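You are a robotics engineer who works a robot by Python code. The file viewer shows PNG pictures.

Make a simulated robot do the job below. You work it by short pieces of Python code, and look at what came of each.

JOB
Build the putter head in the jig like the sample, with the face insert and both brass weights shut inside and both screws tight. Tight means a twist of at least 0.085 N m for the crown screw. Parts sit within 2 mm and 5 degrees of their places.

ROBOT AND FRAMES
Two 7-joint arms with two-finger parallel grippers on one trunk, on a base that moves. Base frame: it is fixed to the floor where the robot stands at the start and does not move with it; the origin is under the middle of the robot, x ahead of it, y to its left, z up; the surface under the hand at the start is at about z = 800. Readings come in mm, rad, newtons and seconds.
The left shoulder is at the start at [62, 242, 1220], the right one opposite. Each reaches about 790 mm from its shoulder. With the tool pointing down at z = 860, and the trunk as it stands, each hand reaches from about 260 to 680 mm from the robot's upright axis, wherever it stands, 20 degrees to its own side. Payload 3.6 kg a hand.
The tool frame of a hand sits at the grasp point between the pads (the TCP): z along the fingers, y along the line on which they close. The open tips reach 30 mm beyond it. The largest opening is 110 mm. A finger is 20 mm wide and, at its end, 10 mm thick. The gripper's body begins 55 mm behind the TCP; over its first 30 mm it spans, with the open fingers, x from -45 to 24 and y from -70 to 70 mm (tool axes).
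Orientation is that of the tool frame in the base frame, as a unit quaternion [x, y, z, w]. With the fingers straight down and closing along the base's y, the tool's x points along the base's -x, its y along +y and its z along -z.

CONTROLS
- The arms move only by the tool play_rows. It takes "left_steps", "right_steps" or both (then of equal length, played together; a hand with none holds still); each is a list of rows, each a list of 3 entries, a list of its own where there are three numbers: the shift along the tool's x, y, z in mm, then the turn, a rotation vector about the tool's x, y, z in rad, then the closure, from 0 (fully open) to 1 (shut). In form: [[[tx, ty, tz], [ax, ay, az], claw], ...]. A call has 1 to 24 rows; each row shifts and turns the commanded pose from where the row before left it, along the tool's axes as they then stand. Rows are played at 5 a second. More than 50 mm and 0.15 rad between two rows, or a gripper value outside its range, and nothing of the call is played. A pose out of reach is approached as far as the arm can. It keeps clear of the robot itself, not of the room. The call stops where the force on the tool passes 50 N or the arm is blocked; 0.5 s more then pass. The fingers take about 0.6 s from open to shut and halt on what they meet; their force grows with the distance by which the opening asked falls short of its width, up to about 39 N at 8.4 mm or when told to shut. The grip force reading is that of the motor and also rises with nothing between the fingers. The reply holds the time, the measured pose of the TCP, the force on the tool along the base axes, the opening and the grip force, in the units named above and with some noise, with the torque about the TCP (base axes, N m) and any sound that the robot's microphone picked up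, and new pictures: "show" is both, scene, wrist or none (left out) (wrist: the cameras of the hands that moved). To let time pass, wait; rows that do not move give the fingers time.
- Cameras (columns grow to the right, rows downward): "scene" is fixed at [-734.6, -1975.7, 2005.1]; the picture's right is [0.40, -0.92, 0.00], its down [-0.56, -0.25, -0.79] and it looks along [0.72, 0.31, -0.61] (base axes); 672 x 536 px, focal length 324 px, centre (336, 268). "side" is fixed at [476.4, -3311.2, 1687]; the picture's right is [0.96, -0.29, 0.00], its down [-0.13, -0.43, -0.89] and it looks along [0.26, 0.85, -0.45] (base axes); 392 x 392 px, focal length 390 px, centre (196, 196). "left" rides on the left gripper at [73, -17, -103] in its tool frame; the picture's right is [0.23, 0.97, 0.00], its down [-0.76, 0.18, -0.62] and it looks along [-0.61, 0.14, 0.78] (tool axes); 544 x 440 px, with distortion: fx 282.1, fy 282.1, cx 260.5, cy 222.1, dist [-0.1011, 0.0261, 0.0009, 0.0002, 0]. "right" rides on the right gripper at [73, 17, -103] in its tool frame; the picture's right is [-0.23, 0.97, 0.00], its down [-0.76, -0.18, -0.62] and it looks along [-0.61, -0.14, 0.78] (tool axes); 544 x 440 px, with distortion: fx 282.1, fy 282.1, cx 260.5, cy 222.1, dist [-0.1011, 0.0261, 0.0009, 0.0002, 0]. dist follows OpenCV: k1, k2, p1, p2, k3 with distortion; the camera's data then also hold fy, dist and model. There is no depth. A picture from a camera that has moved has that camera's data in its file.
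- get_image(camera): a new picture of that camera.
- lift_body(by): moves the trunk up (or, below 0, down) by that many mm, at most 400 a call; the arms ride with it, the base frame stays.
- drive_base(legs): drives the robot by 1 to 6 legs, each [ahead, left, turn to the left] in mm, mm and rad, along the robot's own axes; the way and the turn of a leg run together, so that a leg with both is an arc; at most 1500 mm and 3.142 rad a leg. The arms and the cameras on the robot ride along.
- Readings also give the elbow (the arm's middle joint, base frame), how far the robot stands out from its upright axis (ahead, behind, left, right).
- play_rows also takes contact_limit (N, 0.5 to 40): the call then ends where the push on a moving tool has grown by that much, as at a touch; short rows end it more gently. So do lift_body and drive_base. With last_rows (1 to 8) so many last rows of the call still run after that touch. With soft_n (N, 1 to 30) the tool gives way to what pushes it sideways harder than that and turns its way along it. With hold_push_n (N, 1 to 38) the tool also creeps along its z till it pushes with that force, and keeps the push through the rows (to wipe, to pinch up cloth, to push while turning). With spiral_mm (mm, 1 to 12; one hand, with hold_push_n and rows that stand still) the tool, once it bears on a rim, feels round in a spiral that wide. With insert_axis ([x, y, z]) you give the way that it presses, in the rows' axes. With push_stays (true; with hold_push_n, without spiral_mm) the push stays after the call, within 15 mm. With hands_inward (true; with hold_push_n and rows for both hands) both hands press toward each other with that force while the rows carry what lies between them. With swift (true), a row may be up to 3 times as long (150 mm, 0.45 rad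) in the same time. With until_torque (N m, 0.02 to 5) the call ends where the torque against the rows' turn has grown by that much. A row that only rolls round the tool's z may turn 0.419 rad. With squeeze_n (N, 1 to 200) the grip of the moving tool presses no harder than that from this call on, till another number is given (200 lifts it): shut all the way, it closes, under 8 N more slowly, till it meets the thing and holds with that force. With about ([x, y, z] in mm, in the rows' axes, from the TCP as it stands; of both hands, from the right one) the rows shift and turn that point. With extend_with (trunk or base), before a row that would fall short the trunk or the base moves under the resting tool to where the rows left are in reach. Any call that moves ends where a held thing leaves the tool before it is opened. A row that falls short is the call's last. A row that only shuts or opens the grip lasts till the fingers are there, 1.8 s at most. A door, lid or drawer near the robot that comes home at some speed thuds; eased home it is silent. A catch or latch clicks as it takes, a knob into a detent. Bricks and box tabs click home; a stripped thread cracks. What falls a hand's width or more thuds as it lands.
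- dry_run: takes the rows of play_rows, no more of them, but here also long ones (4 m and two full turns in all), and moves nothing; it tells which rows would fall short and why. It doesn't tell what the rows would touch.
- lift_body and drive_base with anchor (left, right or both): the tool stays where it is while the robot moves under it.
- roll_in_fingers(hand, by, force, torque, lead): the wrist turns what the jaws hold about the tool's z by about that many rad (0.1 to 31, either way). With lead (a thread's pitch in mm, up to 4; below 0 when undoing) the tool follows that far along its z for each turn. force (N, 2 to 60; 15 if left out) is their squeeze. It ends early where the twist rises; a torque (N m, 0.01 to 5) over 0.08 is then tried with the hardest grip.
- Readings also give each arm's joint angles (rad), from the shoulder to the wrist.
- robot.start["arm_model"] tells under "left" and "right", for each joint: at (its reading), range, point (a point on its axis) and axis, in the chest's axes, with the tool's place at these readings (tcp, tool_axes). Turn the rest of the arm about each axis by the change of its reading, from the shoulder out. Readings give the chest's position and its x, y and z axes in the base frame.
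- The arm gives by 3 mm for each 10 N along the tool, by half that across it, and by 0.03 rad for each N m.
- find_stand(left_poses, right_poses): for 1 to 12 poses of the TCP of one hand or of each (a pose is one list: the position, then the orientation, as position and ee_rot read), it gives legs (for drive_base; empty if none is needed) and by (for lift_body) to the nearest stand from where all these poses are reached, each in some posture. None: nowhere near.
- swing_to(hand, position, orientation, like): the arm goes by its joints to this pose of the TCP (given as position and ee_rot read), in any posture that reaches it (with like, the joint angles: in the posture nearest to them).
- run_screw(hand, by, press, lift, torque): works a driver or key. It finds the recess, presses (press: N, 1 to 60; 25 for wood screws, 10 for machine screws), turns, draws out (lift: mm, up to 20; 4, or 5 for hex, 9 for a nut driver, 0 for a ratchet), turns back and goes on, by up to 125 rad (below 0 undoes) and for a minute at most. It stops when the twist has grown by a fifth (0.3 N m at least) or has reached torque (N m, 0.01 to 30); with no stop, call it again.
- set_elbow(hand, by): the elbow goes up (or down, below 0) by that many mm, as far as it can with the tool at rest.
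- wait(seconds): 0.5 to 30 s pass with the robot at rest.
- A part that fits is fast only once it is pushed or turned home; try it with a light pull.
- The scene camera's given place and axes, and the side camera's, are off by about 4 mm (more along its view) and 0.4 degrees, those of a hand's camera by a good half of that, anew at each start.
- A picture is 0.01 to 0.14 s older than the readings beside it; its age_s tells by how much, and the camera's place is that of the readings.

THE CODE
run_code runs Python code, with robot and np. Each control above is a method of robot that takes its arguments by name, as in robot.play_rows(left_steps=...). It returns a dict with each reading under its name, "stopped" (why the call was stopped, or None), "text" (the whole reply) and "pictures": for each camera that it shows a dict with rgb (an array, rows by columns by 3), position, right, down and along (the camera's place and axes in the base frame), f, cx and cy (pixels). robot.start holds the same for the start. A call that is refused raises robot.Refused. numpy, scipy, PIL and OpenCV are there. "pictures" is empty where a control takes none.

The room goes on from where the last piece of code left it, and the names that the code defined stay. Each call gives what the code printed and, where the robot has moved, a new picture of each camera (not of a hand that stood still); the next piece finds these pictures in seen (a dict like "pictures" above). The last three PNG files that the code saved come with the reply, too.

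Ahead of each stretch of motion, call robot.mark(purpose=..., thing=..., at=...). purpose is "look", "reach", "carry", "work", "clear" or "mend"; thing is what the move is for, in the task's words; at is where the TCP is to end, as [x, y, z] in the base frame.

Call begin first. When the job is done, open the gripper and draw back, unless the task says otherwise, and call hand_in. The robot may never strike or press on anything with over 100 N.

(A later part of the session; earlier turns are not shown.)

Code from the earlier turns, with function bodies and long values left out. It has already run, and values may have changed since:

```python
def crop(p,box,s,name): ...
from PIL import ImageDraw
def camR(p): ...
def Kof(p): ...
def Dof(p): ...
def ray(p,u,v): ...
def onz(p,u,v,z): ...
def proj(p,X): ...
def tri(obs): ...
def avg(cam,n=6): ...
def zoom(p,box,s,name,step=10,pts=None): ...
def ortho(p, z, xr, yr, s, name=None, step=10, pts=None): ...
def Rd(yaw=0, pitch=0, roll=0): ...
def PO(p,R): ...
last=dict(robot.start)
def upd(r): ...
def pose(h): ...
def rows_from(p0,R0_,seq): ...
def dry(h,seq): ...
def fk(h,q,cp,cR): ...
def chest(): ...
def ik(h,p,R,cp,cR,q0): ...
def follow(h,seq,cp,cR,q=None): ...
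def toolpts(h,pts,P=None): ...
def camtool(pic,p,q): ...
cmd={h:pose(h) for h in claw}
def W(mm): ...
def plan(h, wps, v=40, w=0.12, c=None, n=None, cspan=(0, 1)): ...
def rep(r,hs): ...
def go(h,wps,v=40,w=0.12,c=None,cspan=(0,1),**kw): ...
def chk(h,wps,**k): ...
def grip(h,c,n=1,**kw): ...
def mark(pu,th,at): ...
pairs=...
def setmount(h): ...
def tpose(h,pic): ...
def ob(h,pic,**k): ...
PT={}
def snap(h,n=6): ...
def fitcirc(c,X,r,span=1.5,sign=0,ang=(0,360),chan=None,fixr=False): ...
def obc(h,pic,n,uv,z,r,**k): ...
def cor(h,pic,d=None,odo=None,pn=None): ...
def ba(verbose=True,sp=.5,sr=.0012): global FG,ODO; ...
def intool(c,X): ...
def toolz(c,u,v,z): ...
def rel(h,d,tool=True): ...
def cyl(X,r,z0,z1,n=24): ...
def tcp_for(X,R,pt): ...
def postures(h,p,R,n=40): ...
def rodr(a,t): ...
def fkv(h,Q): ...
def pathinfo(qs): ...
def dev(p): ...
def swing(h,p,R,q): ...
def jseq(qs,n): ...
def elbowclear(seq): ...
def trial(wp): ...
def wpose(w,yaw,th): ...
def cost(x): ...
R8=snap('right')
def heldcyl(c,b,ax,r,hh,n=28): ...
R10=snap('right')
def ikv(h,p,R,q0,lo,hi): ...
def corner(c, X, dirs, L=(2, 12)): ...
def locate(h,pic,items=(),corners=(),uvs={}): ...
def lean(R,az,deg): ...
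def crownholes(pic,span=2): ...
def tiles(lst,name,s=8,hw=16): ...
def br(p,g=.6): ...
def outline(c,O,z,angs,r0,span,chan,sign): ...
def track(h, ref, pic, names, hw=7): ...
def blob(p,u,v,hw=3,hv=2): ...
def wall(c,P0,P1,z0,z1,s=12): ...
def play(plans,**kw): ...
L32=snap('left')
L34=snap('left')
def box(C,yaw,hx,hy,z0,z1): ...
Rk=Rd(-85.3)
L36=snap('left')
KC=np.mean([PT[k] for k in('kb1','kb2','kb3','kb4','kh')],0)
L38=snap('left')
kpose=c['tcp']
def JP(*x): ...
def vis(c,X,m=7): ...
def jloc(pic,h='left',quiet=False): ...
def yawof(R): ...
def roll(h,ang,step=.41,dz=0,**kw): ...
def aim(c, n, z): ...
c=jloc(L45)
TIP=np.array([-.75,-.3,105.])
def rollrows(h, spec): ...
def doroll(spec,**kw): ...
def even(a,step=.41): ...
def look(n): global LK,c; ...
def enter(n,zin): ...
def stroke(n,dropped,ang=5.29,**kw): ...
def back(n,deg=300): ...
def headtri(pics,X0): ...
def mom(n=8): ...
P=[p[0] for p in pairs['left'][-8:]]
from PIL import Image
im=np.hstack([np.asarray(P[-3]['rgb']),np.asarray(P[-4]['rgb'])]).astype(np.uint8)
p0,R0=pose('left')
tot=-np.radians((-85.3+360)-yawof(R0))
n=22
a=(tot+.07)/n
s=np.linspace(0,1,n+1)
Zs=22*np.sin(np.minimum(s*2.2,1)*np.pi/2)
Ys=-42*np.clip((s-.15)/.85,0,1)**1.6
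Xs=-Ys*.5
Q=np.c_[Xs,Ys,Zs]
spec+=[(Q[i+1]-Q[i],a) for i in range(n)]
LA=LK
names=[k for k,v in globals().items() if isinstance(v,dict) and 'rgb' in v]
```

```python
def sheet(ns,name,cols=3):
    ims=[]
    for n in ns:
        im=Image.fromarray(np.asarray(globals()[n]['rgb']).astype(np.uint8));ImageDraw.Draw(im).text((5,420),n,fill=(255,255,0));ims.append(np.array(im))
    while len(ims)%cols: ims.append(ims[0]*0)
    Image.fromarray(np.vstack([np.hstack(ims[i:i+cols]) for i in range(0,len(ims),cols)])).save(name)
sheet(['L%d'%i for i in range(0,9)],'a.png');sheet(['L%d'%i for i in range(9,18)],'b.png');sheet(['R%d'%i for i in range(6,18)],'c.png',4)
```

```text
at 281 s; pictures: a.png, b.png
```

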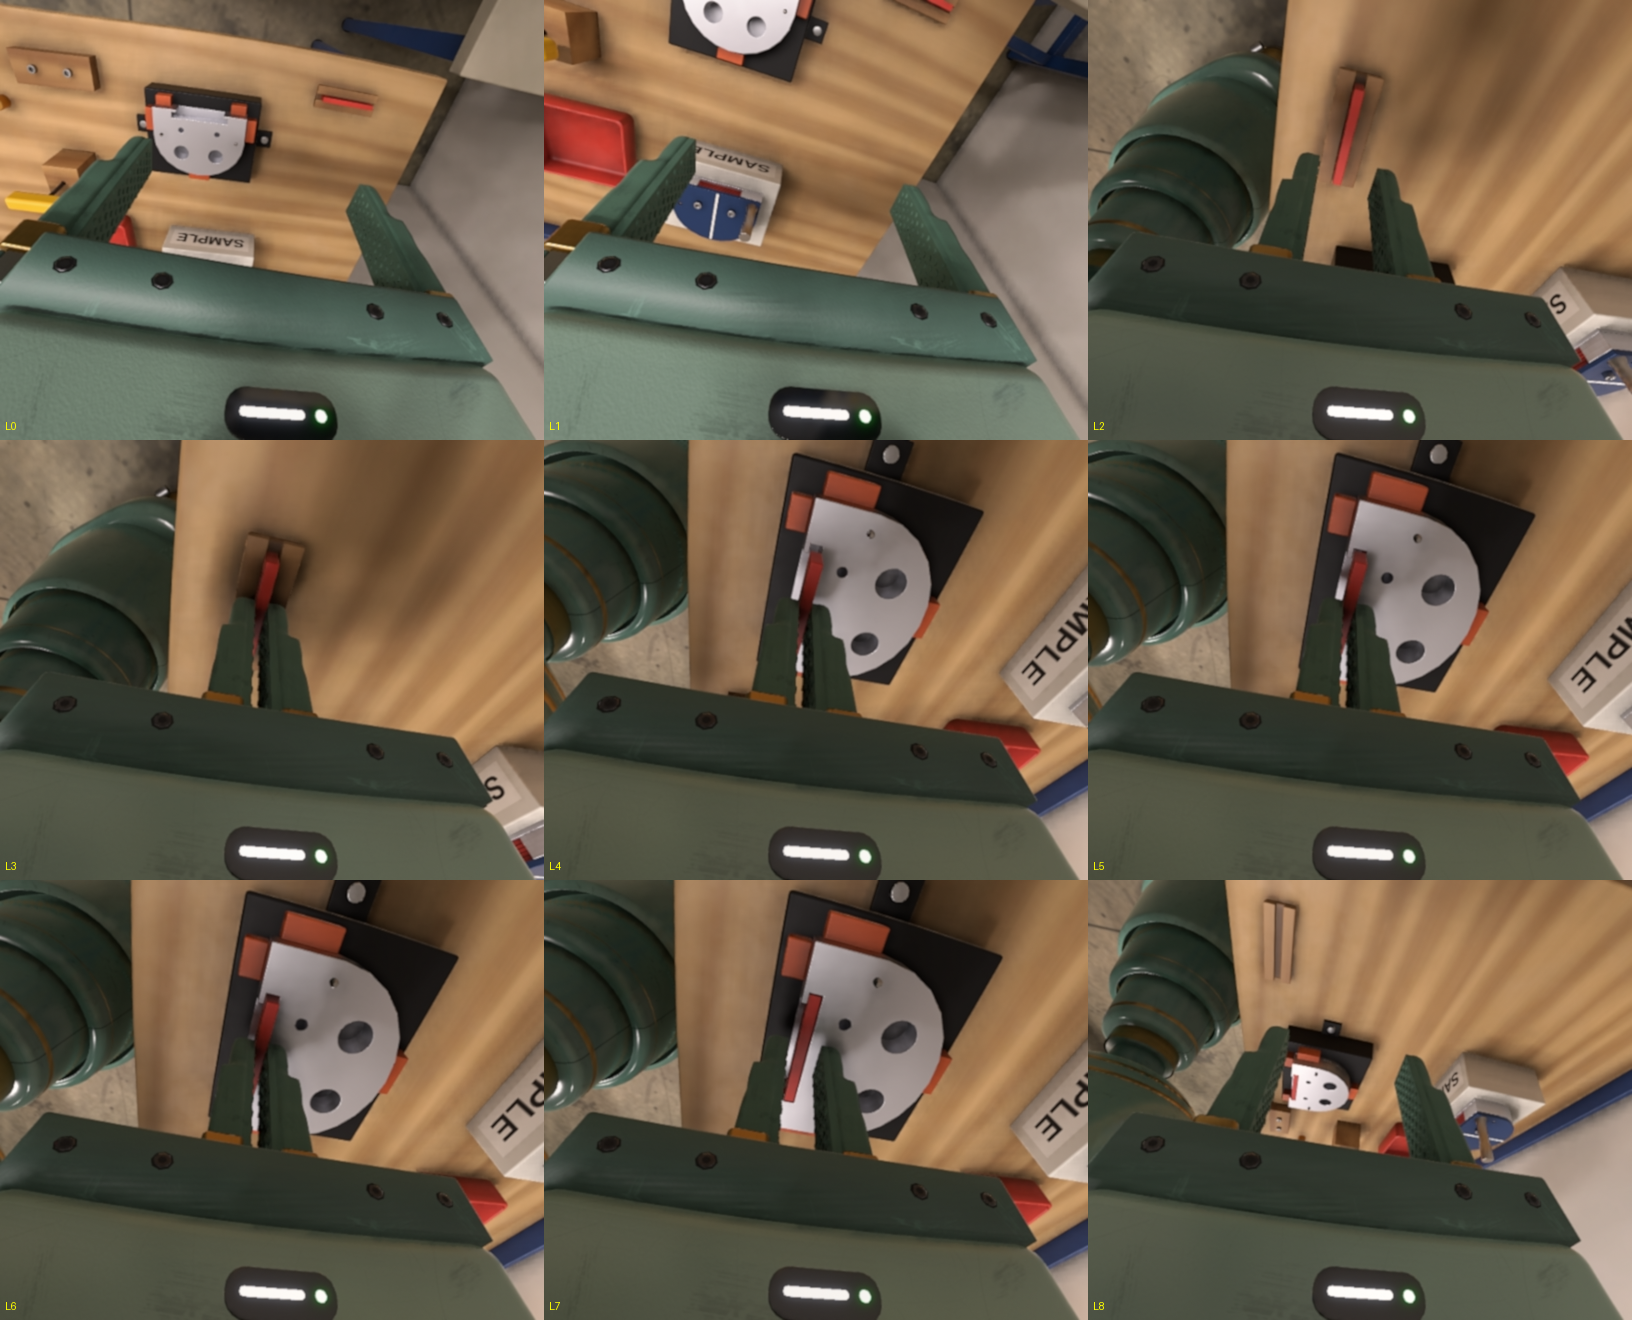

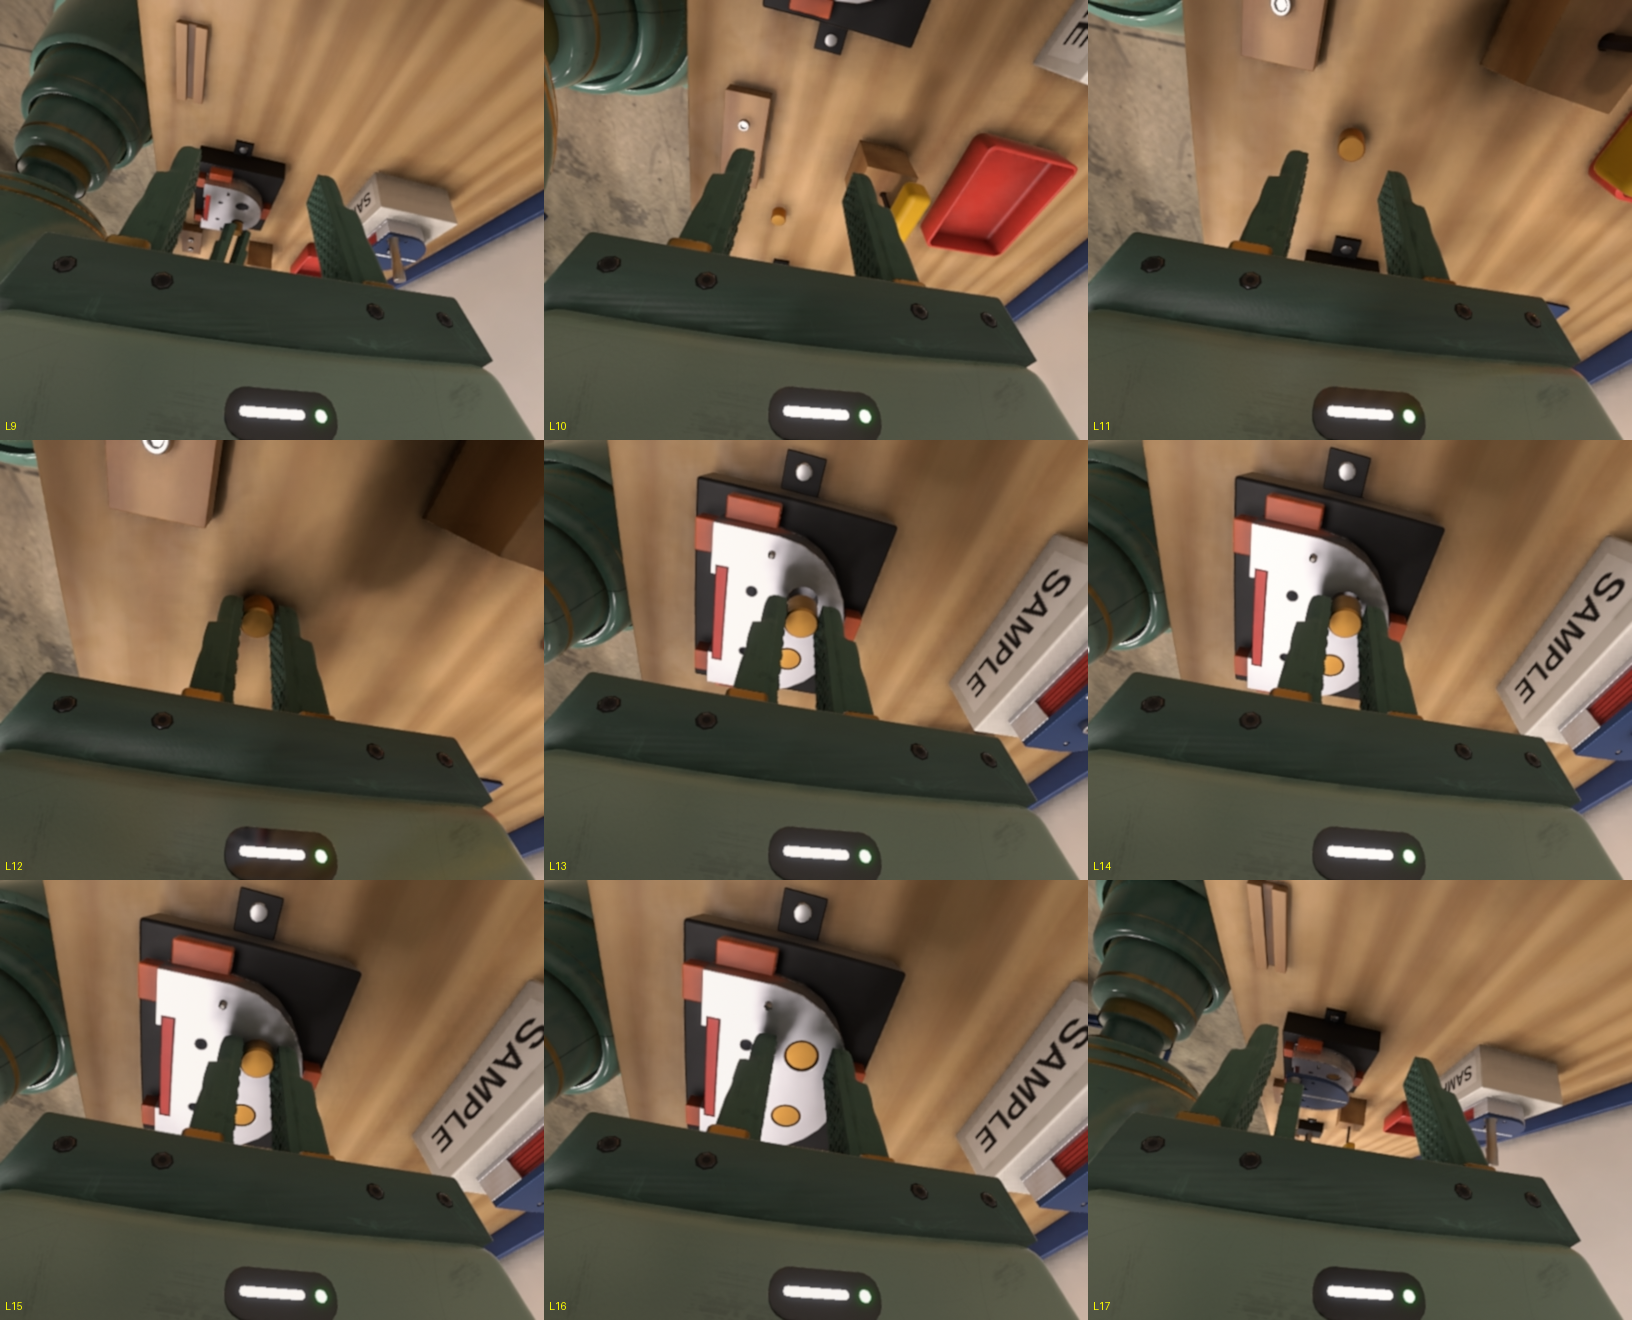

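```python
cmd['left']=pose('left')
wps=[(np.array([545,25,1000.]),Rk),(np.array([592.5,-57.5,975.]),Rk)]
chk('left',wps)
r=go('left',wps,v=25)
L50=avg('left',3)
uv=track('left',L36,L50,['kb1','kb0','bk1','bk3']);print(uv)
c=locate('left',L50,uvs=uv);print(c['tcp'][0],yawof(c['tcp'][1]),c['tcp'][1].apply([0,0,1]),intool(c,KC))
zoom(c,(130,20,380,220),4,'a.png',step=20,pts=np.array([PT[k] for k in ['kb0','kb1','kb2','kb3','kb4','bk1','bk2','bk3','bk4']]+[KC]))
```

```text
left 7 every row is in reach
t 283.0 stopped None {"left joints allow a turn about the tool's z of": [3.491, -3.142]}
left p [592.2 -57.4 974.4] err [-0.3  0.1 -0.6] rot err [0.23 0.25 0.24] F [0.5, -0.4, -0.9] M [0.0, 0.01, 0.0] w 17.4 g 38.7 q [1.894, -0.145, -1.99, 1.44, 2.248, -1.381, 0.218] elb [498.7, 194.9, 1273.7]
{'kb1': array([233.85753981,  83.2375224 ]), 'kb0': array([239.25879585,  70.80668571]), 'bk1': array([127.05084991, 133.18830463]), 'bk3': array([73.77960682,  0.90801858])}
Traceback (most recent call last):
  File "code114", line 7, in <module>
    c=locate('left',L50,uvs=uv);print(c['tcp'][0],yawof(c['tcp'][1]),c['tcp'][1].apply([0,0,1]),intool(c,KC))
  File "code55", line 15, in locate
    PN.pop(id(pic),None);rd=np.array([x[1] for x in pairs[h] if x[0] is pic][0])-tpose(h,pic)[0];PN[id(pic)]=np.r_[rd*.6,0,0,0]
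                                     ~~~~~~~~~~~~~~~~~~~~~~~~~~~~~~~~~~~~~~~^^^
IndexError: list index out of range
at 283 s; pictures: scene, left, side
```

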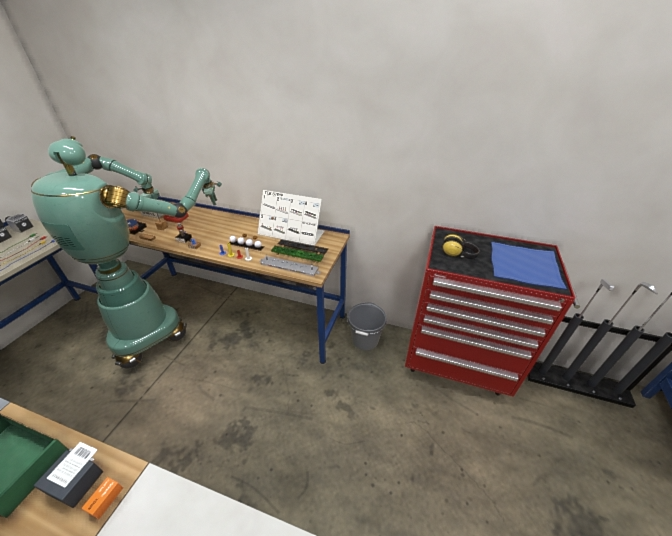

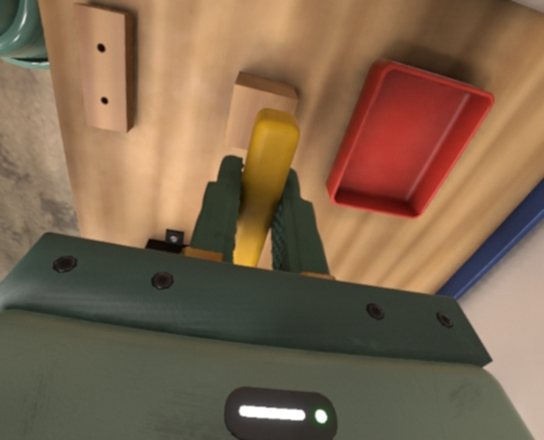

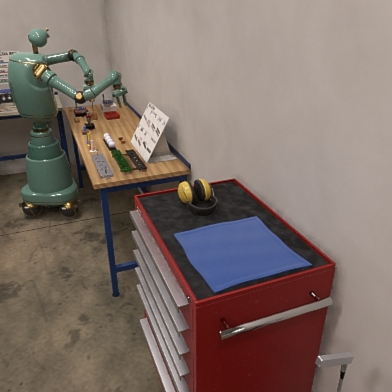

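```python
pairs['left'].append((L50,last['left_position'],last['left_ee_rot']))
uv=track('left',L36,L50,['kb1','kb0','bk1','bk2','bk4','kb3']);print(uv)
c=locate('left',L50,uvs=uv);print(c['tcp'][0],yawof(c['tcp'][1]),c['tcp'][1].apply([0,0,1]),intool(c,KC))
for k in uv: print(k,(proj(c,PT[k])[0]-uv[k]).round(2))
zoom(c,(60,0,320,170),5,'a.png',step=20,pts=np.array([PT[k] for k in ['kb0','kb1','kb2','kb3','kb4','bk1','bk2','bk3','bk4']]+[KC]))
sheet(['L36','L37','L38','L39','L40','L50'],'b.png')
```

```text
{'kb1': array([233.85753981,  83.2375224 ]), 'kb0': array([239.25879585,  70.80668571]), 'bk1': array([127.05084991, 133.18830463]), 'bk2': array([124.93737108,  13.79769629]), 'bk4': array([ 86.67239098, 125.31514552]), 'kb3': array([299.65671333,  99.36772275])}
tcp [591.59 -58.   973.4 ] minus cmd [-0.91 -0.5  -1.6 ] res [ 0.1  0.1  0.2 -0.2  0.3  0.2 -0.1  0.1 -0.  -0.2 -1.1 -0.1]
[591.58602366 -58.00001878 973.39669632] -85.01963908677929 [-0.00216829  0.00320073 -0.99999253] [ -0.5633124    1.15042352 118.94827852]
kb1 [0.15 0.07]
kb0 [ 0.17 -0.19]
bk1 [0.26 0.15]
bk2 [-0.08  0.14]
bk4 [-0.01 -0.16]
kb3 [-1.07 -0.13]
at 283 s; pictures: a.png, b.png
```

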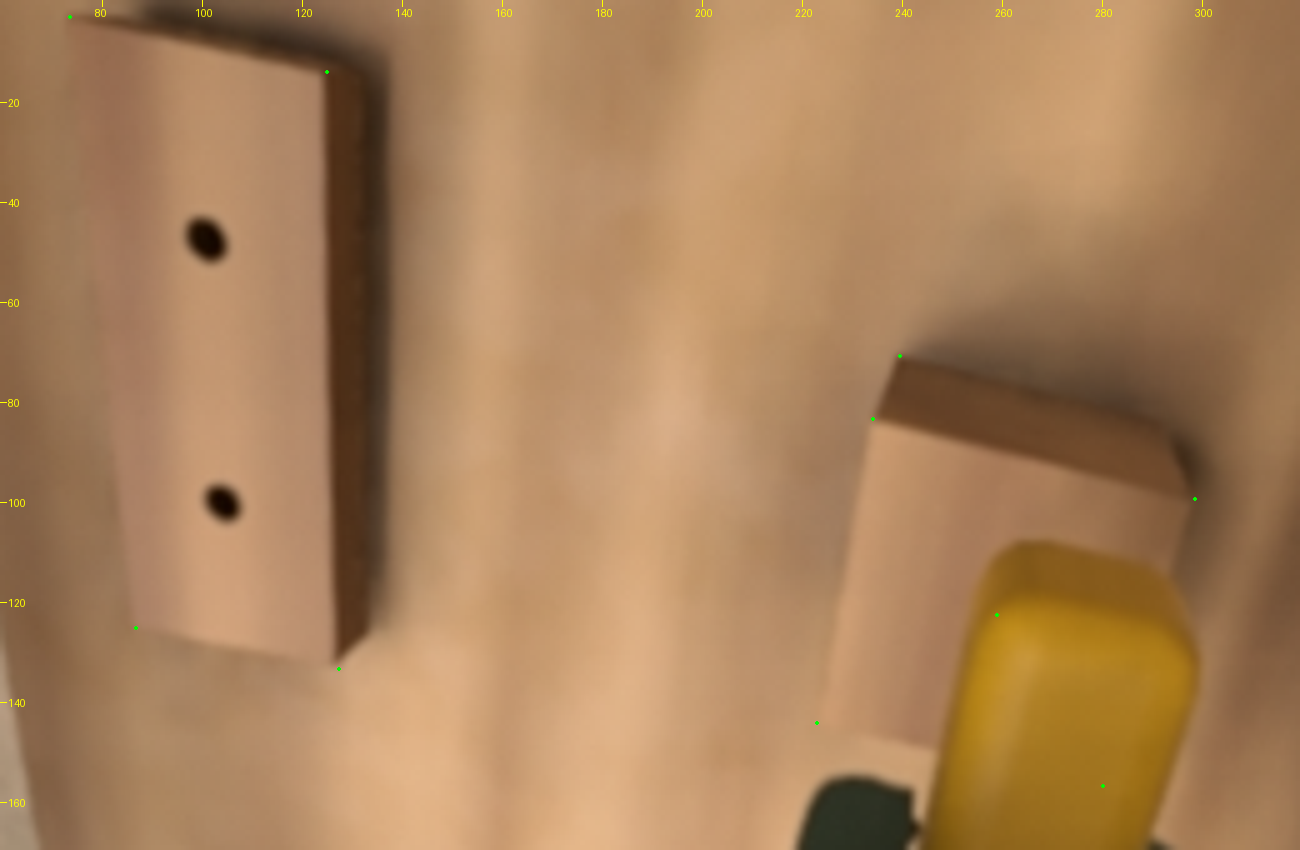

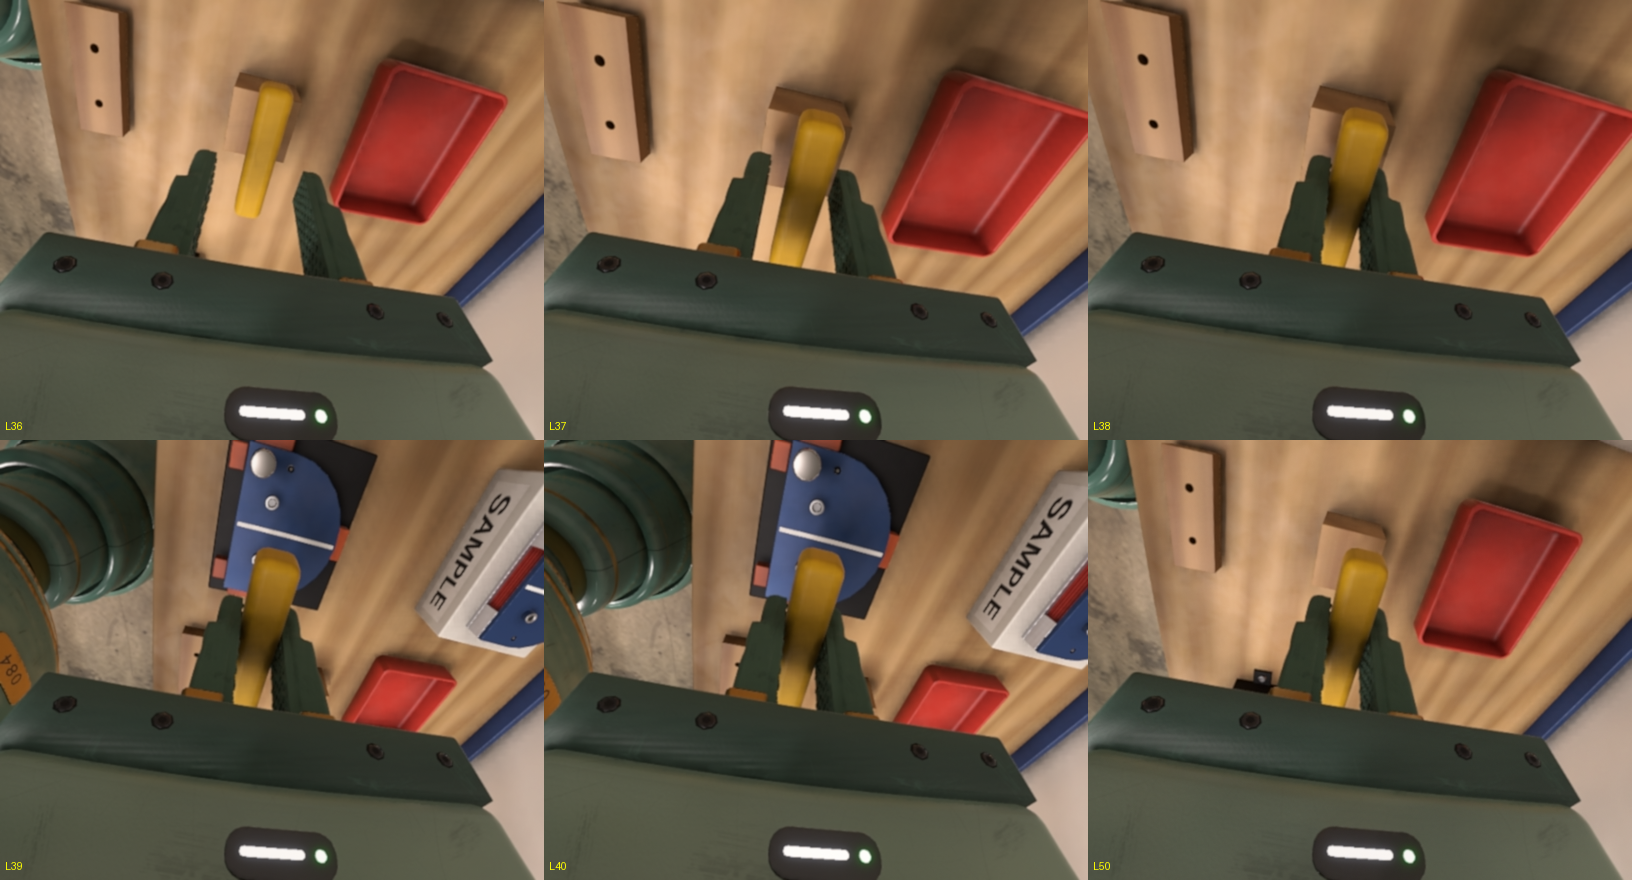

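```python
d=intool(c,KC)-TIP;d[2]=0;dw=c['tcp'][1].apply(d)
p0=cmd['left'][0]+dw;dz=cmd['left'][0][2]-c['tcp'][0][2]
p1=np.r_[p0[:2],965+dz];p2=np.r_[p0[:2],956+dz]
r=go('left',[(p1,None),(p2,None)],v=3,contact_limit=3)
if not r['stopped']:
    r=go('left',[(np.r_[p0[:2],912.6+dz],None)],v=6,contact_limit=4)
L51=snap('left')
uv=track('left',L38,L51,['kb1','kb0','bk1','bk4','kb3']);c=locate('left',L51,uvs=uv);print(intool(c,KC))
```

```text
t 284.9 stopped None {"left joints allow a turn about the tool's z of": [3.491, -3.142]}
left p [593.7 -56.8 958. ] err [-0.2  0.4  0.4] rot err [0.16 0.17 0.24] F [0.6, -0.9, -0.3] M [-0.09, -0.02, 0.01] w 17.4 g 39.4 q [1.857, -0.148, -2.007, 1.429, 2.206, -1.356, 0.213] elb [496.3, 190.4, 1260.0]
t 287.3 stopped None {"left joints allow a turn about the tool's z of": [3.316, -3.142]}
left p [592.9 -56.7 912.9] err [-1.   0.5 -1.3] rot err [0.08 0.08 0.24] F [-0.3, -1.8, -1.7] M [-0.09, -0.04, 0.0] w 17.4 g 38.7 q [1.759, -0.169, -2.053, 1.382, 2.114, -1.302, 0.201] elb [499.2, 186.8, 1228.4]
tcp by cam [593.67 -56.52 913.9 ] minus cmd [-0.26  0.67 -0.3 ] rot err [-0.05 -0.04  0.36]
tcp [592.22 -56.6  914.2 ] minus cmd [-1.71  0.59  0.  ] res [ 0.2  0.1  0.  -0.4 -0.1  0.1 -0.2 -0.1 -0.1  0.2]
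[-1.4571062   0.17034087 59.75980108]
at 287 s; pictures: scene, left, side
```

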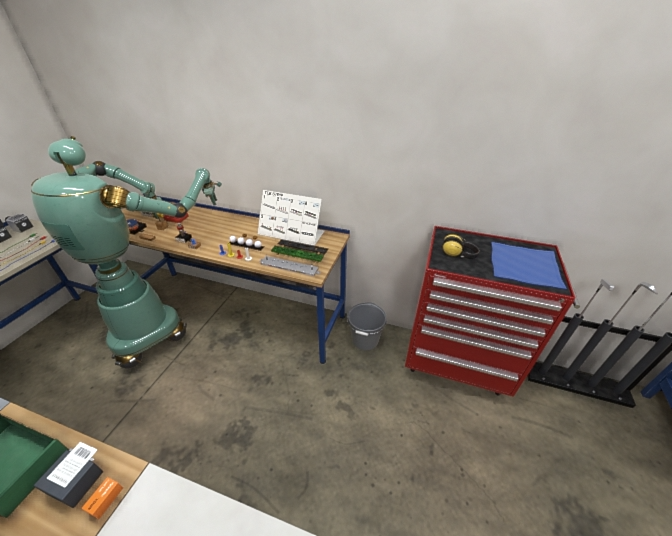

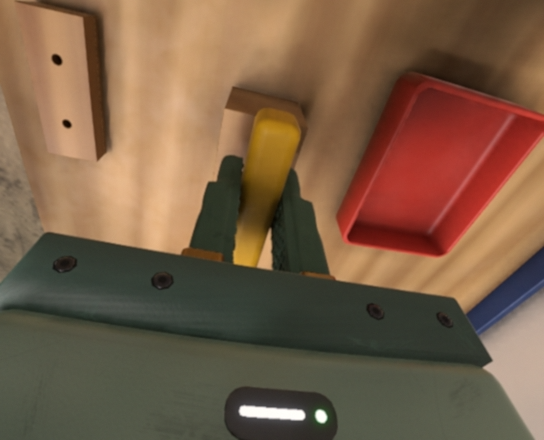

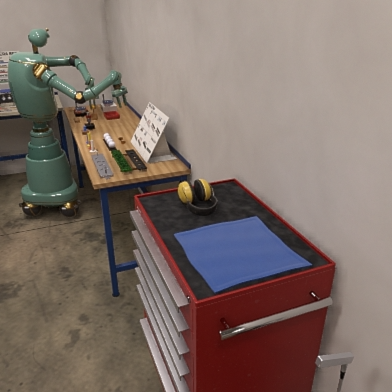

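```python
def fakecam(p,R):
    d=dict(L51);d['position']=p+R.apply([73,-17,-103]);d['right']=R.apply([.23,.97,0]);d['down']=R.apply([-.76,.18,-.62]);d['along']=R.apply([-.61,.14,.78]);return d
for p,y in [((375,130,960),-85),((375,160,950),-70),((360,170,960),-70),((385,120,940),-85),((350,180,960),-85),((350,180,950),-60)]:
    f=fakecam(np.array(p,float),Rd(y));u=proj(f,np.array([[462,120,848],[462,120,834.]]));print(p,y,u.round(),np.linalg.norm(u[0]-u[1]).round(1))
    chk('left',[(np.array([593,-57,975.]),Rk),(np.array([480,50,1000.]),None),(np.array(p,float),Rd(y))])
```

```text
(375, 130, 960) -85 [[353. 168.]
 [349. 161.]] 8.4
left 12 left hand would fall short: row 11, 12 (row 11: joint 4 at its end (1 is at the shoulder); short by 22.0 mm and 0.0 rad; the last pose is in reach with the trunk moved by 50.0 mm; with extend_with the robot looks for a place from which the rows are in reach)
(375, 160, 950) -70 [[315. 217.]
 [313. 208.]] 9.1
left 12 left hand would fall short: row 10, 11, 12 (row 10: joint 4 at its end (1 is at the shoulder); short by 9.0 mm and 0.017 rad; the last pose is in reach with the trunk moved by 50.0 mm; with extend_with the robot looks for a place from which the rows are in reach)
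(360, 170, 960) -70 [[319. 224.]
 [317. 215.]] 8.9
left 13 left hand would fall short: row 11, 12, 13 (row 11: joint 4 at its end (1 is at the shoulder); short by 32.0 mm and 0.052 rad; the last pose is in reach with the trunk moved by 100.0 mm; with extend_with the robot looks for a place from which the rows are in reach)
(385, 120, 940) -85 [[355. 166.]
 [350. 158.]] 9.2
left 11 left hand would fall short: row 11 (row 11: joint 4 at its end (1 is at the shoulder); short by 13.0 mm and 0.0 rad; the last pose is in reach with the trunk moved by 50.0 mm; with extend_with the robot looks for a place from which the rows are in reach)
(350, 180, 960) -85 [[350. 219.]
 [346. 211.]] 9.1
left 13 left hand would fall short: row 10, 11, 12, 13 (row 10: joint 4 at its end (1 is at the shoulder); short by 9.0 mm and 0.0 rad; the last pose is in reach with the trunk moved by 100.0 mm; with extend_with the robot looks for a place from which the rows are in reach)
(350, 180, 950) -60 [[300. 248.]
 [299. 238.]] 9.4
left 13 left hand would fall short: row 10, 11, 12, 13 (row 10: joint 4 at its end (1 is at the shoulder); short by 9.0 mm and 0.017 rad; the last pose is in reach with the trunk moved by 100.0 mm; with extend_with the robot looks for a place from which the rows are in reach)
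at 287 s; pictures: scene, side
```

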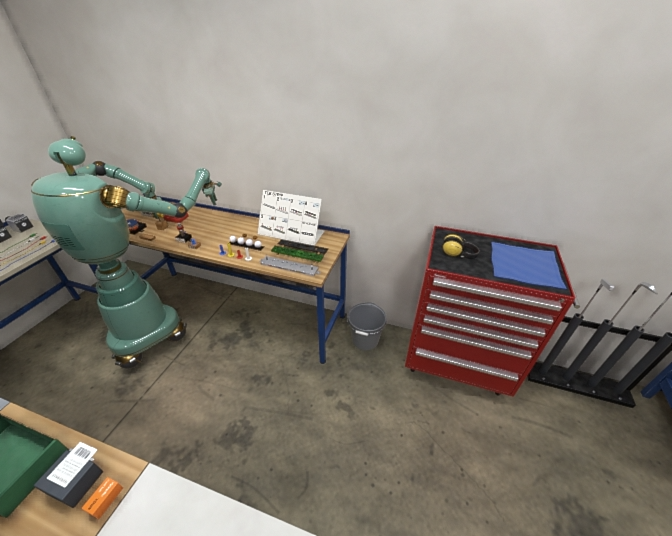

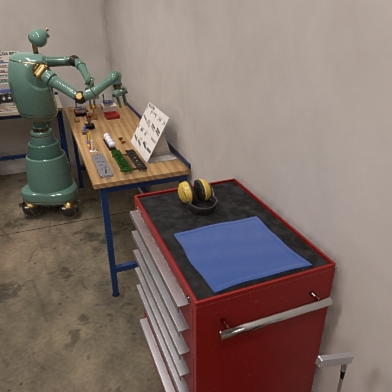

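```python
for p,y in [((390,50,950),-85),((380,50,945),-75),((370,40,945),-70),((390,60,935),-85)]:
    f=fakecam(np.array(p,float),Rd(y));u=proj(f,np.array([[462,120,848],[462,120,834.]]));print(p,y,u.round(),np.linalg.norm(u[0]-u[1]).round(1))
    chk('left',[(np.array([593,-57,975.]),Rk),(np.array([520,-20,985.]),None),(np.array(p,float),Rd(y))])
```

```text
(390, 50, 950) -85 [[395.  68.]
 [387.  65.]] 8.4
left 10 left hand would fall short: row 9, 10 (row 9: the arm would meet the robot's body; short by 12.0 mm and 0.0 rad; the last pose is in reach with the trunk moved by 50.0 mm; with extend_with the robot looks for a place from which the rows are in reach)
(380, 50, 945) -75 [[410. 103.]
 [402.  98.]] 9.7
left 10 left hand would fall short: row 9, 10 (row 9: the arm would meet the robot's body; short by 21.0 mm and 0.017 rad; the last pose is in reach with the trunk moved by 50.0 mm; with extend_with the robot looks for a place from which the rows are in reach)
(370, 40, 945) -70 [[428. 113.]
 [420. 107.]] 10.5
left 10 left hand would fall short: row 8, 9, 10 (row 8: the arm would meet the robot's body; short by 4.0 mm and 0.0 rad; the last pose is in reach with the trunk moved by 150.0 mm; with extend_with the robot looks for a place from which the rows are in reach)
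(390, 60, 935) -85 [[395.  88.]
 [387.  83.]] 9.3
left 10 left hand would fall short: row 9, 10 (row 9: the arm would meet the robot's body; short by 5.0 mm and 0.0 rad; the last pose is in reach with the trunk moved by 50.0 mm; with extend_with the robot looks for a place from which the rows are in reach)
at 287 s; pictures: scene, side
```

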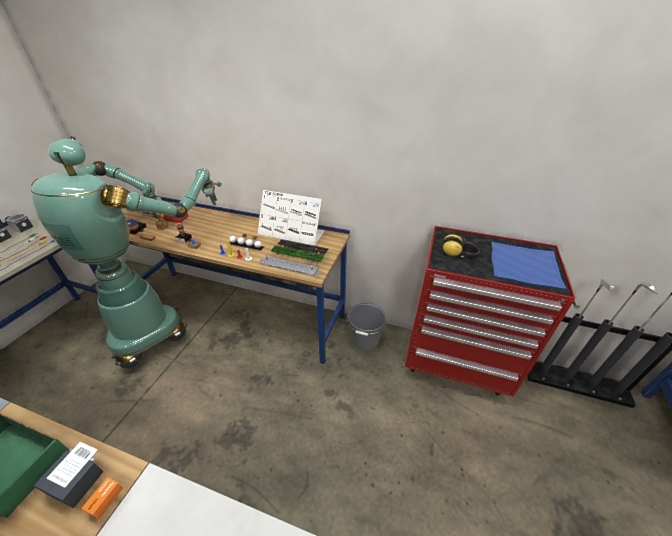

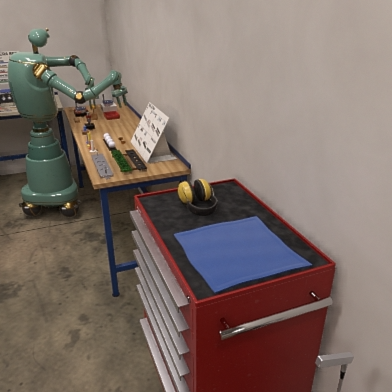

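```python
for p,y,pi in [((425,130,970),-20,0),((420,170,965),-30,0),((410,200,960),-45,0),((400,130,970),-15,-15),((385,150,960),-30,-20),((400,230,950),-60,0)]:
    f=fakecam(np.array(p,float),Rd(y,pi));u=proj(f,np.array([[462,120,848],[462,120,834.]]));print(p,y,pi,f['position'].round(),u.round().tolist(),np.linalg.norm(u[0]-u[1]).round(1))
    chk('left',[(np.array([593,-57,975.]),Rk),(np.array([510,50,1000.]),Rd((y-85)/2,pi/2)),(np.array(p,float),Rd(y,pi))])
```

```text
(425, 130, 970) -20 0 [ 351.  139. 1073.] [[254.0, 164.0], [254.0, 157.0]] 6.9
left 14 every row is in reach
(420, 170, 965) -30 0 [ 348.  192. 1068.] [[220.0, 183.0], [222.0, 175.0]] 7.8
left 12 every row is in reach
(410, 200, 960) -45 0 [ 346.  240. 1063.] [[218.0, 214.0], [219.0, 206.0]] 8.6
left 12 left hand would fall short: row 11, 12 (row 11: joint 4 at its end (1 is at the shoulder); short by 7.0 mm and 0.017 rad; the last pose is in reach with the trunk moved by 50.0 mm; with extend_with the robot looks for a place from which the rows are in reach)
(400, 130, 970) -15 -15 [ 353.  125. 1088.] [[244.0, 225.0], [244.0, 219.0]] 5.9
left 14 every row is in reach
(385, 150, 960) -30 -20 [ 348.  152. 1082.] [[245.0, 262.0], [244.0, 255.0]] 6.6
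left 13 every row is in reach
(400, 230, 950) -60 0 [ 349.  285. 1053.] [[230.0, 249.0], [231.0, 240.0]] 9.4
left 13 left hand would fall short: row 11, 12, 13 (row 11: joint 4 at its end (1 is at the shoulder); short by 4.0 mm and 0.0 rad; the last pose is in reach with the trunk moved by 50.0 mm; with extend_with the robot looks for a place from which the rows are in reach)
at 287 s; pictures: scene, side
```

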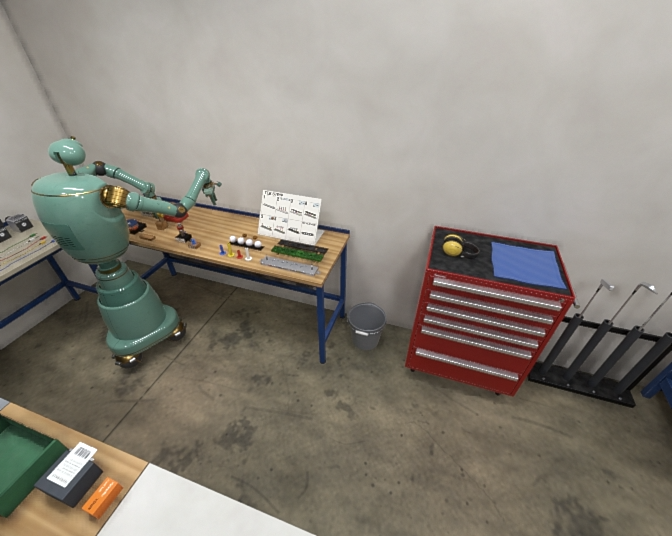

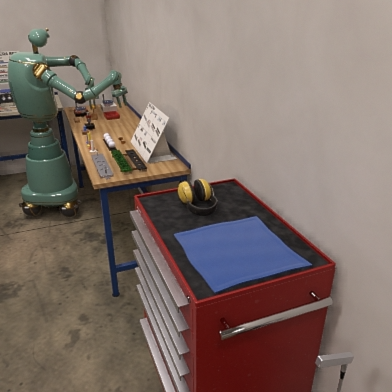

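```python
import cv2
ex=np.array([np.cos(np.radians(4.85)),np.sin(np.radians(4.85)),0]);ey=np.array([-ex[1],ex[0],0]);ez=np.array([0,0,1.])
F0=(PT['cL']+PT['cR'])/2+3*ex;F0[2]=841
cands=[]
for h in ['left','right']:
    for i,(p,pp,rr) in enumerate(pairs[h]):
        try: cc=cor(h,p)
        except Exception as e: continue
        d=np.array(cc['position'])-F0
        if d@ex>-15 or (-d)@np.array(cc['along'])<20: continue
        u=proj(cc,np.array([F0+7*ez,F0-7*ez]))
        if (u>0).all() and (u[:,0]<544).all() and (u[:,1]<290).all():
            nm=[k for k,v in globals().items() if v is p and k not in('p','pic')]
            cands.append((round(np.linalg.norm(u[0]-u[1]),1),h,i,nm,u[0].round().tolist(),(d@np.c_[ex,ey,ez]).round().tolist()))
for x in sorted(cands,key=lambda x:-x[0]): print(x)
```

```text
(np.float64(19.0), 'right', 11, ['R10'], [360.0, 128.0], [-17.0, -104.0, 115.0])
(np.float64(19.0), 'right', 12, ['R11'], [361.0, 132.0], [-18.0, -106.0, 114.0])
(np.float64(18.0), 'right', 10, ['R9'], [357.0, 119.0], [-16.0, -104.0, 121.0])
(np.float64(16.6), 'right', 9, ['R8'], [347.0, 113.0], [-20.0, -106.0, 131.0])
(np.float64(10.7), 'left', 28, ['L34'], [202.0, 157.0], [-40.0, 65.0, 153.0])
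(np.float64(10.7), 'left', 29, ['L35'], [201.0, 156.0], [-39.0, 65.0, 153.0])
(np.float64(9.9), 'left', 27, ['L33'], [205.0, 150.0], [-39.0, 65.0, 161.0])
(np.float64(9.4), 'left', 26, ['L32'], [207.0, 146.0], [-39.0, 64.0, 167.0])
(np.float64(5.6), 'left', 42, [], [296.0, 116.0], [-41.0, -64.0, 230.0])
(np.float64(5.5), 'left', 41, [], [295.0, 114.0], [-42.0, -65.0, 235.0])
(np.float64(5.5), 'left', 45, [], [295.0, 113.0], [-46.0, -57.0, 228.0])
(np.float64(5.2), 'left', 38, ['L44'], [294.0, 108.0], [-49.0, -51.0, 232.0])
(np.float64(5.2), 'left', 44, [], [294.0, 110.0], [-45.0, -56.0, 235.0])
(np.float64(5.1), 'left', 36, ['L42'], [293.0, 108.0], [-48.0, -52.0, 237.0])
(np.float64(5.1), 'left', 37, ['L43'], [294.0, 108.0], [-48.0, -50.0, 233.0])
(np.float64(4.1), 'left', 0, ['L0'], [199.0, 114.0], [-114.0, 57.0, 343.0])
(np.float64(4.0), 'left', 50, [], [243.0, 82.0], [-49.0, -9.0, 234.0])
(np.float64(4.0), 'left', 52, [], [243.0, 82.0], [-49.0, -8.0, 235.0])
(np.float64(4.0), 'left', 53, [], [243.0, 83.0], [-48.0, -7.0, 231.0])
(np.float64(4.0), 'left', 59, [], [252.0, 82.0], [-41.0, -22.0, 229.0])
(np.float64(4.0), 'left', 62, [], [253.0, 82.0], [-39.0, -25.0, 228.0])
(np.float64(3.9), 'left', 39, ['L45'], [258.0, 82.0], [-31.0, 34.0, 230.0])
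(np.float64(3.9), 'left', 49, ['M2'], [243.0, 81.0], [-48.0, -8.0, 237.0])
(np.float64(3.8), 'left', 56, [], [250.0, 82.0], [-41.0, -19.0, 231.0])
(np.float64(3.7), 'left', 55, [], [250.0, 80.0], [-41.0, -21.0, 236.0])
(np.float64(3.7), 'left', 58, [], [251.0, 80.0], [-40.0, -21.0, 234.0])
(np.float64(3.7), 'left', 61, [], [253.0, 81.0], [-38.0, -24.0, 233.0])
at 287 s; pictures: none, as the robot has not moved
```

```python
def crop(p,u,v,hw=36,s=9,g=.6):
    a=np.asarray(p['rgb']).astype(np.float32)[int(v-hw):int(v+hw),int(u-hw):int(u+hw)]/255
    a=cv2.resize(a,None,fx=s,fy=s,interpolation=cv2.INTER_CUBIC);return (np.clip(a,0,1)**g*255).astype(np.uint8)
Image.fromarray(np.vstack([np.hstack([crop(R10,360,120),crop(R8,347,108)]),np.hstack([crop(L34,202,152),crop(L32,207,142)])])).save('a.png')
sheet(['R8','R10','R11','L32','L34','L35'],'b.png')
```

```text
at 287 s; pictures: a.png, b.png
```

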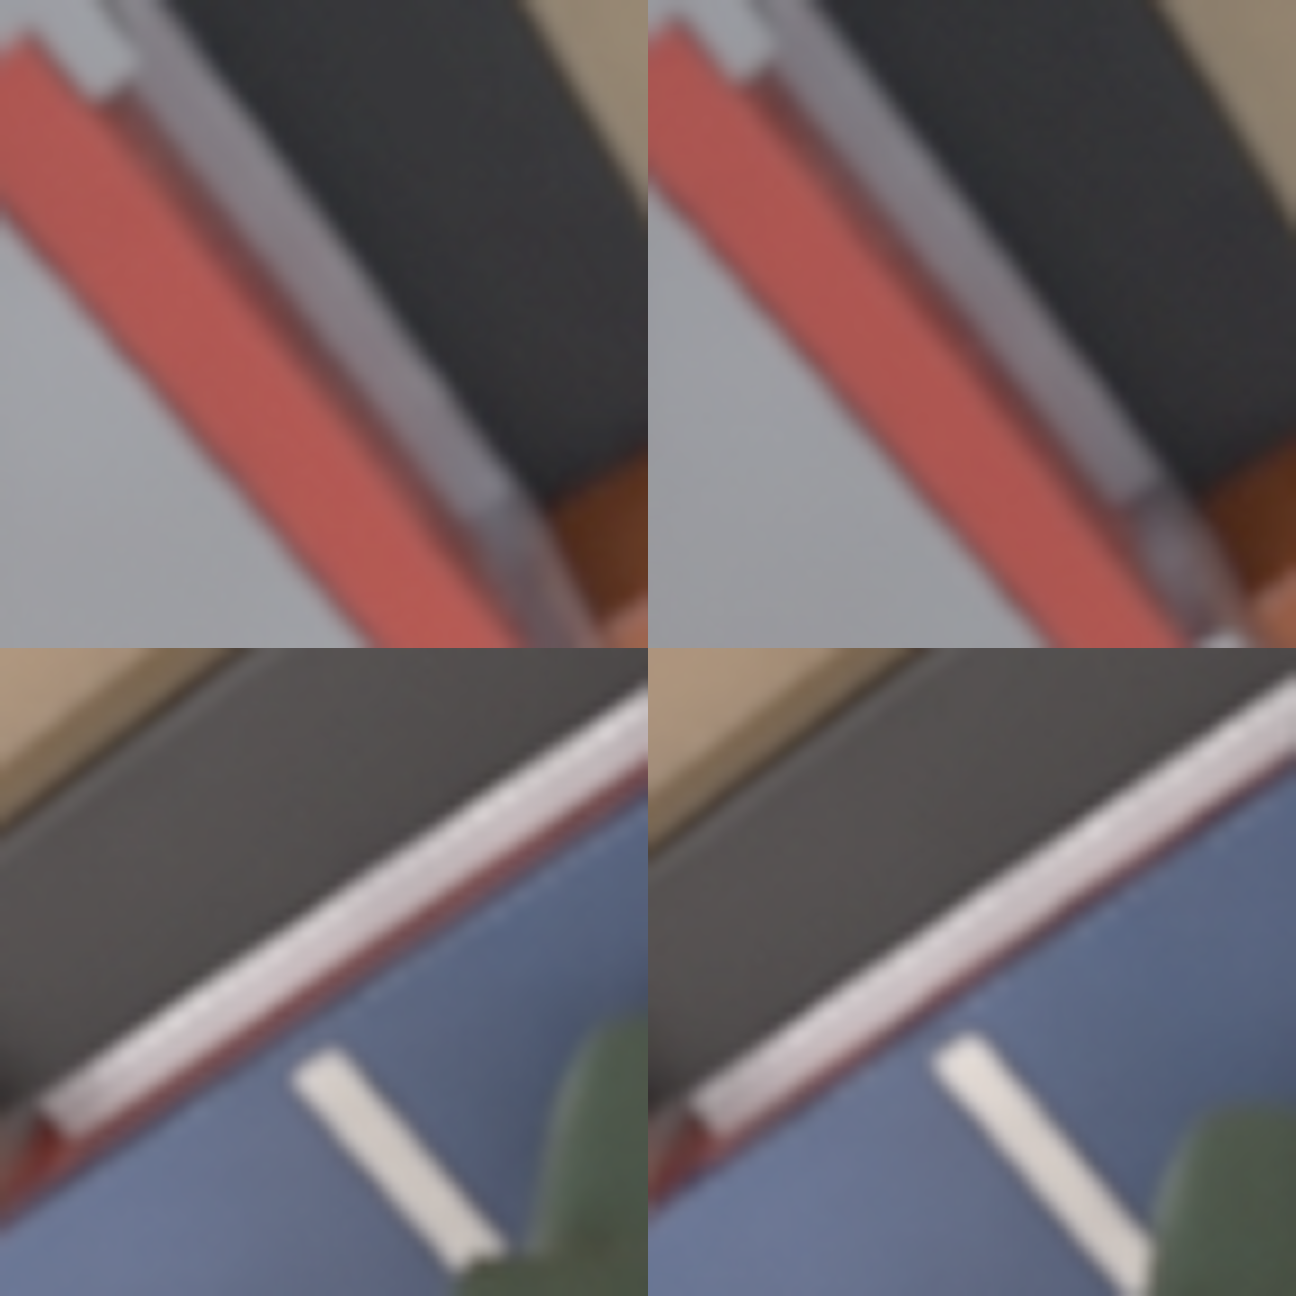

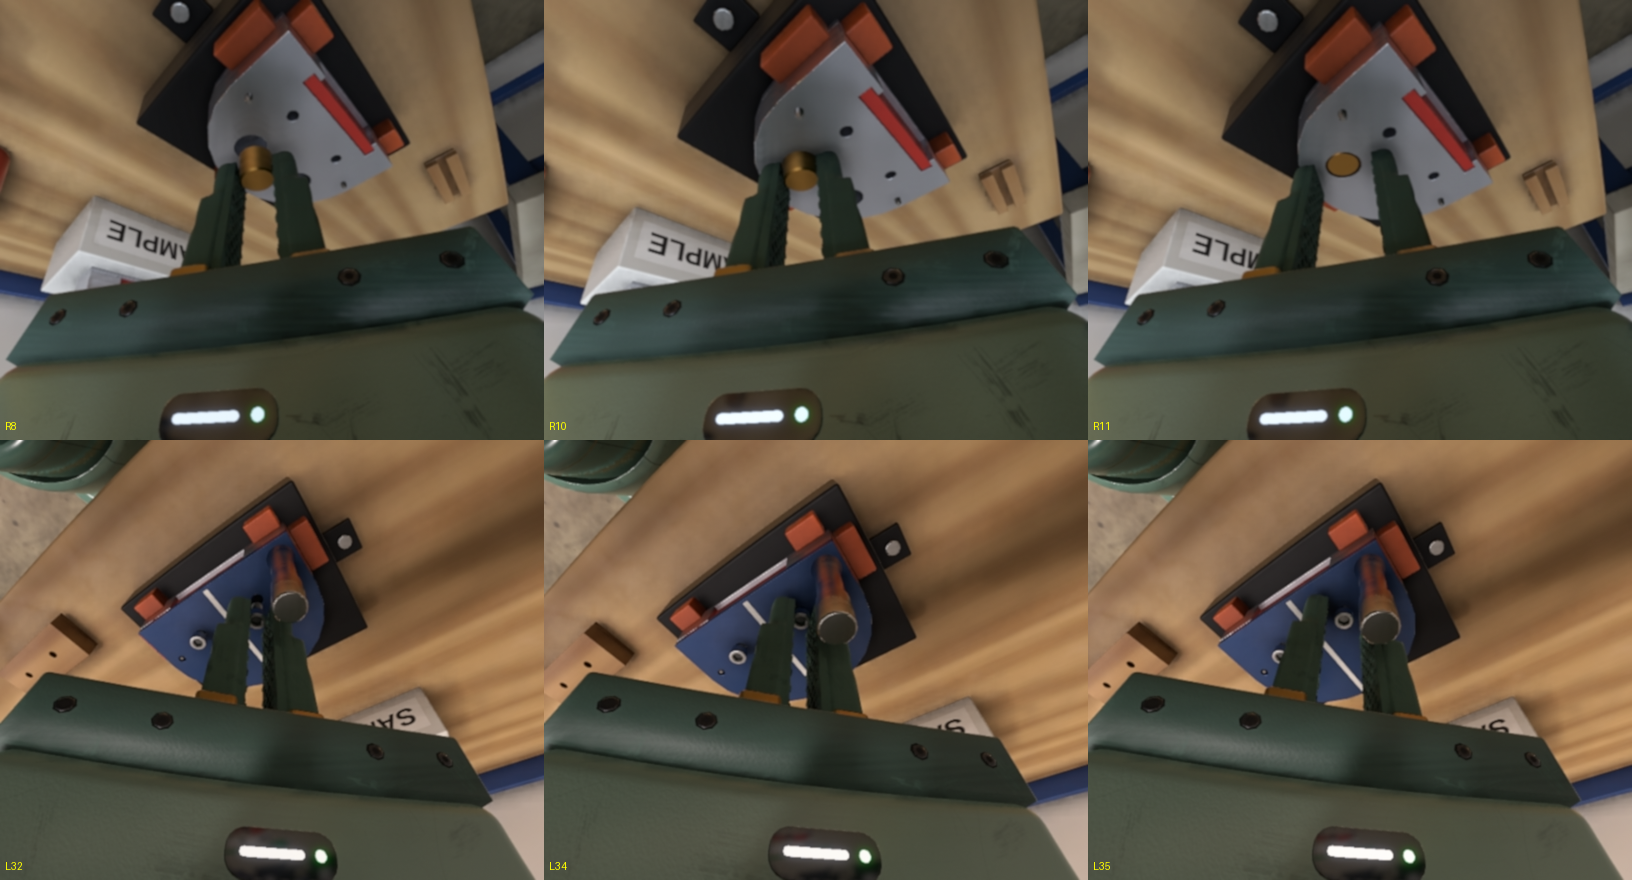

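```python
import itertools
out=[]
for x,y,z,yw in itertools.product(range(330,400,15),range(110,260,20),(890,910,930),(-100,-85,-70,-55)):
    p=np.array([x,y,z],float);R=Rd(yw);f=fakecam(p,R)
    u=proj(f,np.array([F0+7*ez,F0-7*ez,F0+22*ey,F0-22*ey]));t=u[2]-u[3];t/=np.linalg.norm(t);d=u[0]-u[1];px=abs(d[0]*t[1]-d[1]*t[0])
    if u[0,1]>245 or u[0,0]<350 or u[0,0]>520: continue
    tips=[p+R.apply([0,s*32,30]) for s in(-1,1)]
    cl=min(np.linalg.norm(t_-q) for t_ in tips for q in [np.array([458,168,t_[2]]),np.array([453,176,855]),np.array([456,140,855])])
    if cl<70: continue
    out.append((round(px,1),x,y,z,yw,round(cl),u[0].round().tolist()))
out.sort(reverse=True);print(len(out))
def dry(wps):
    rows,_=plan('left',wps);return robot.dry_run(left_steps=rows)['text']
n=0
for o in [o for o in out if np.hypot(o[1]-169,o[2]+38)>265 and o[0]>9.5][::2][:40]:
    p=np.array(o[1:4],float)
    t=dry([(np.array([593,-57,972.]),Rk),(np.array([510,20,975.]),None),(np.array([420,115,940.]),Rd(o[4])),(p,Rd(o[4]))])
    print(o,t[:110])
```

```text
80
(np.float64(12.0), 345, 170, 890, -100, 78, [418.0, 239.0]) left hand would fall short: row 11, 12, 13 (row 11: joint 4 at its end (1 is at the shoulder); short by 25.0 m
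(np.float64(10.2), 345, 170, 910, -100, 81, [407.0, 222.0]) left hand would fall short: row 11, 12, 13 (row 11: joint 4 at its end (1 is at the shoulder); short by 23.0 m
at 287 s; pictures: scene, side
```

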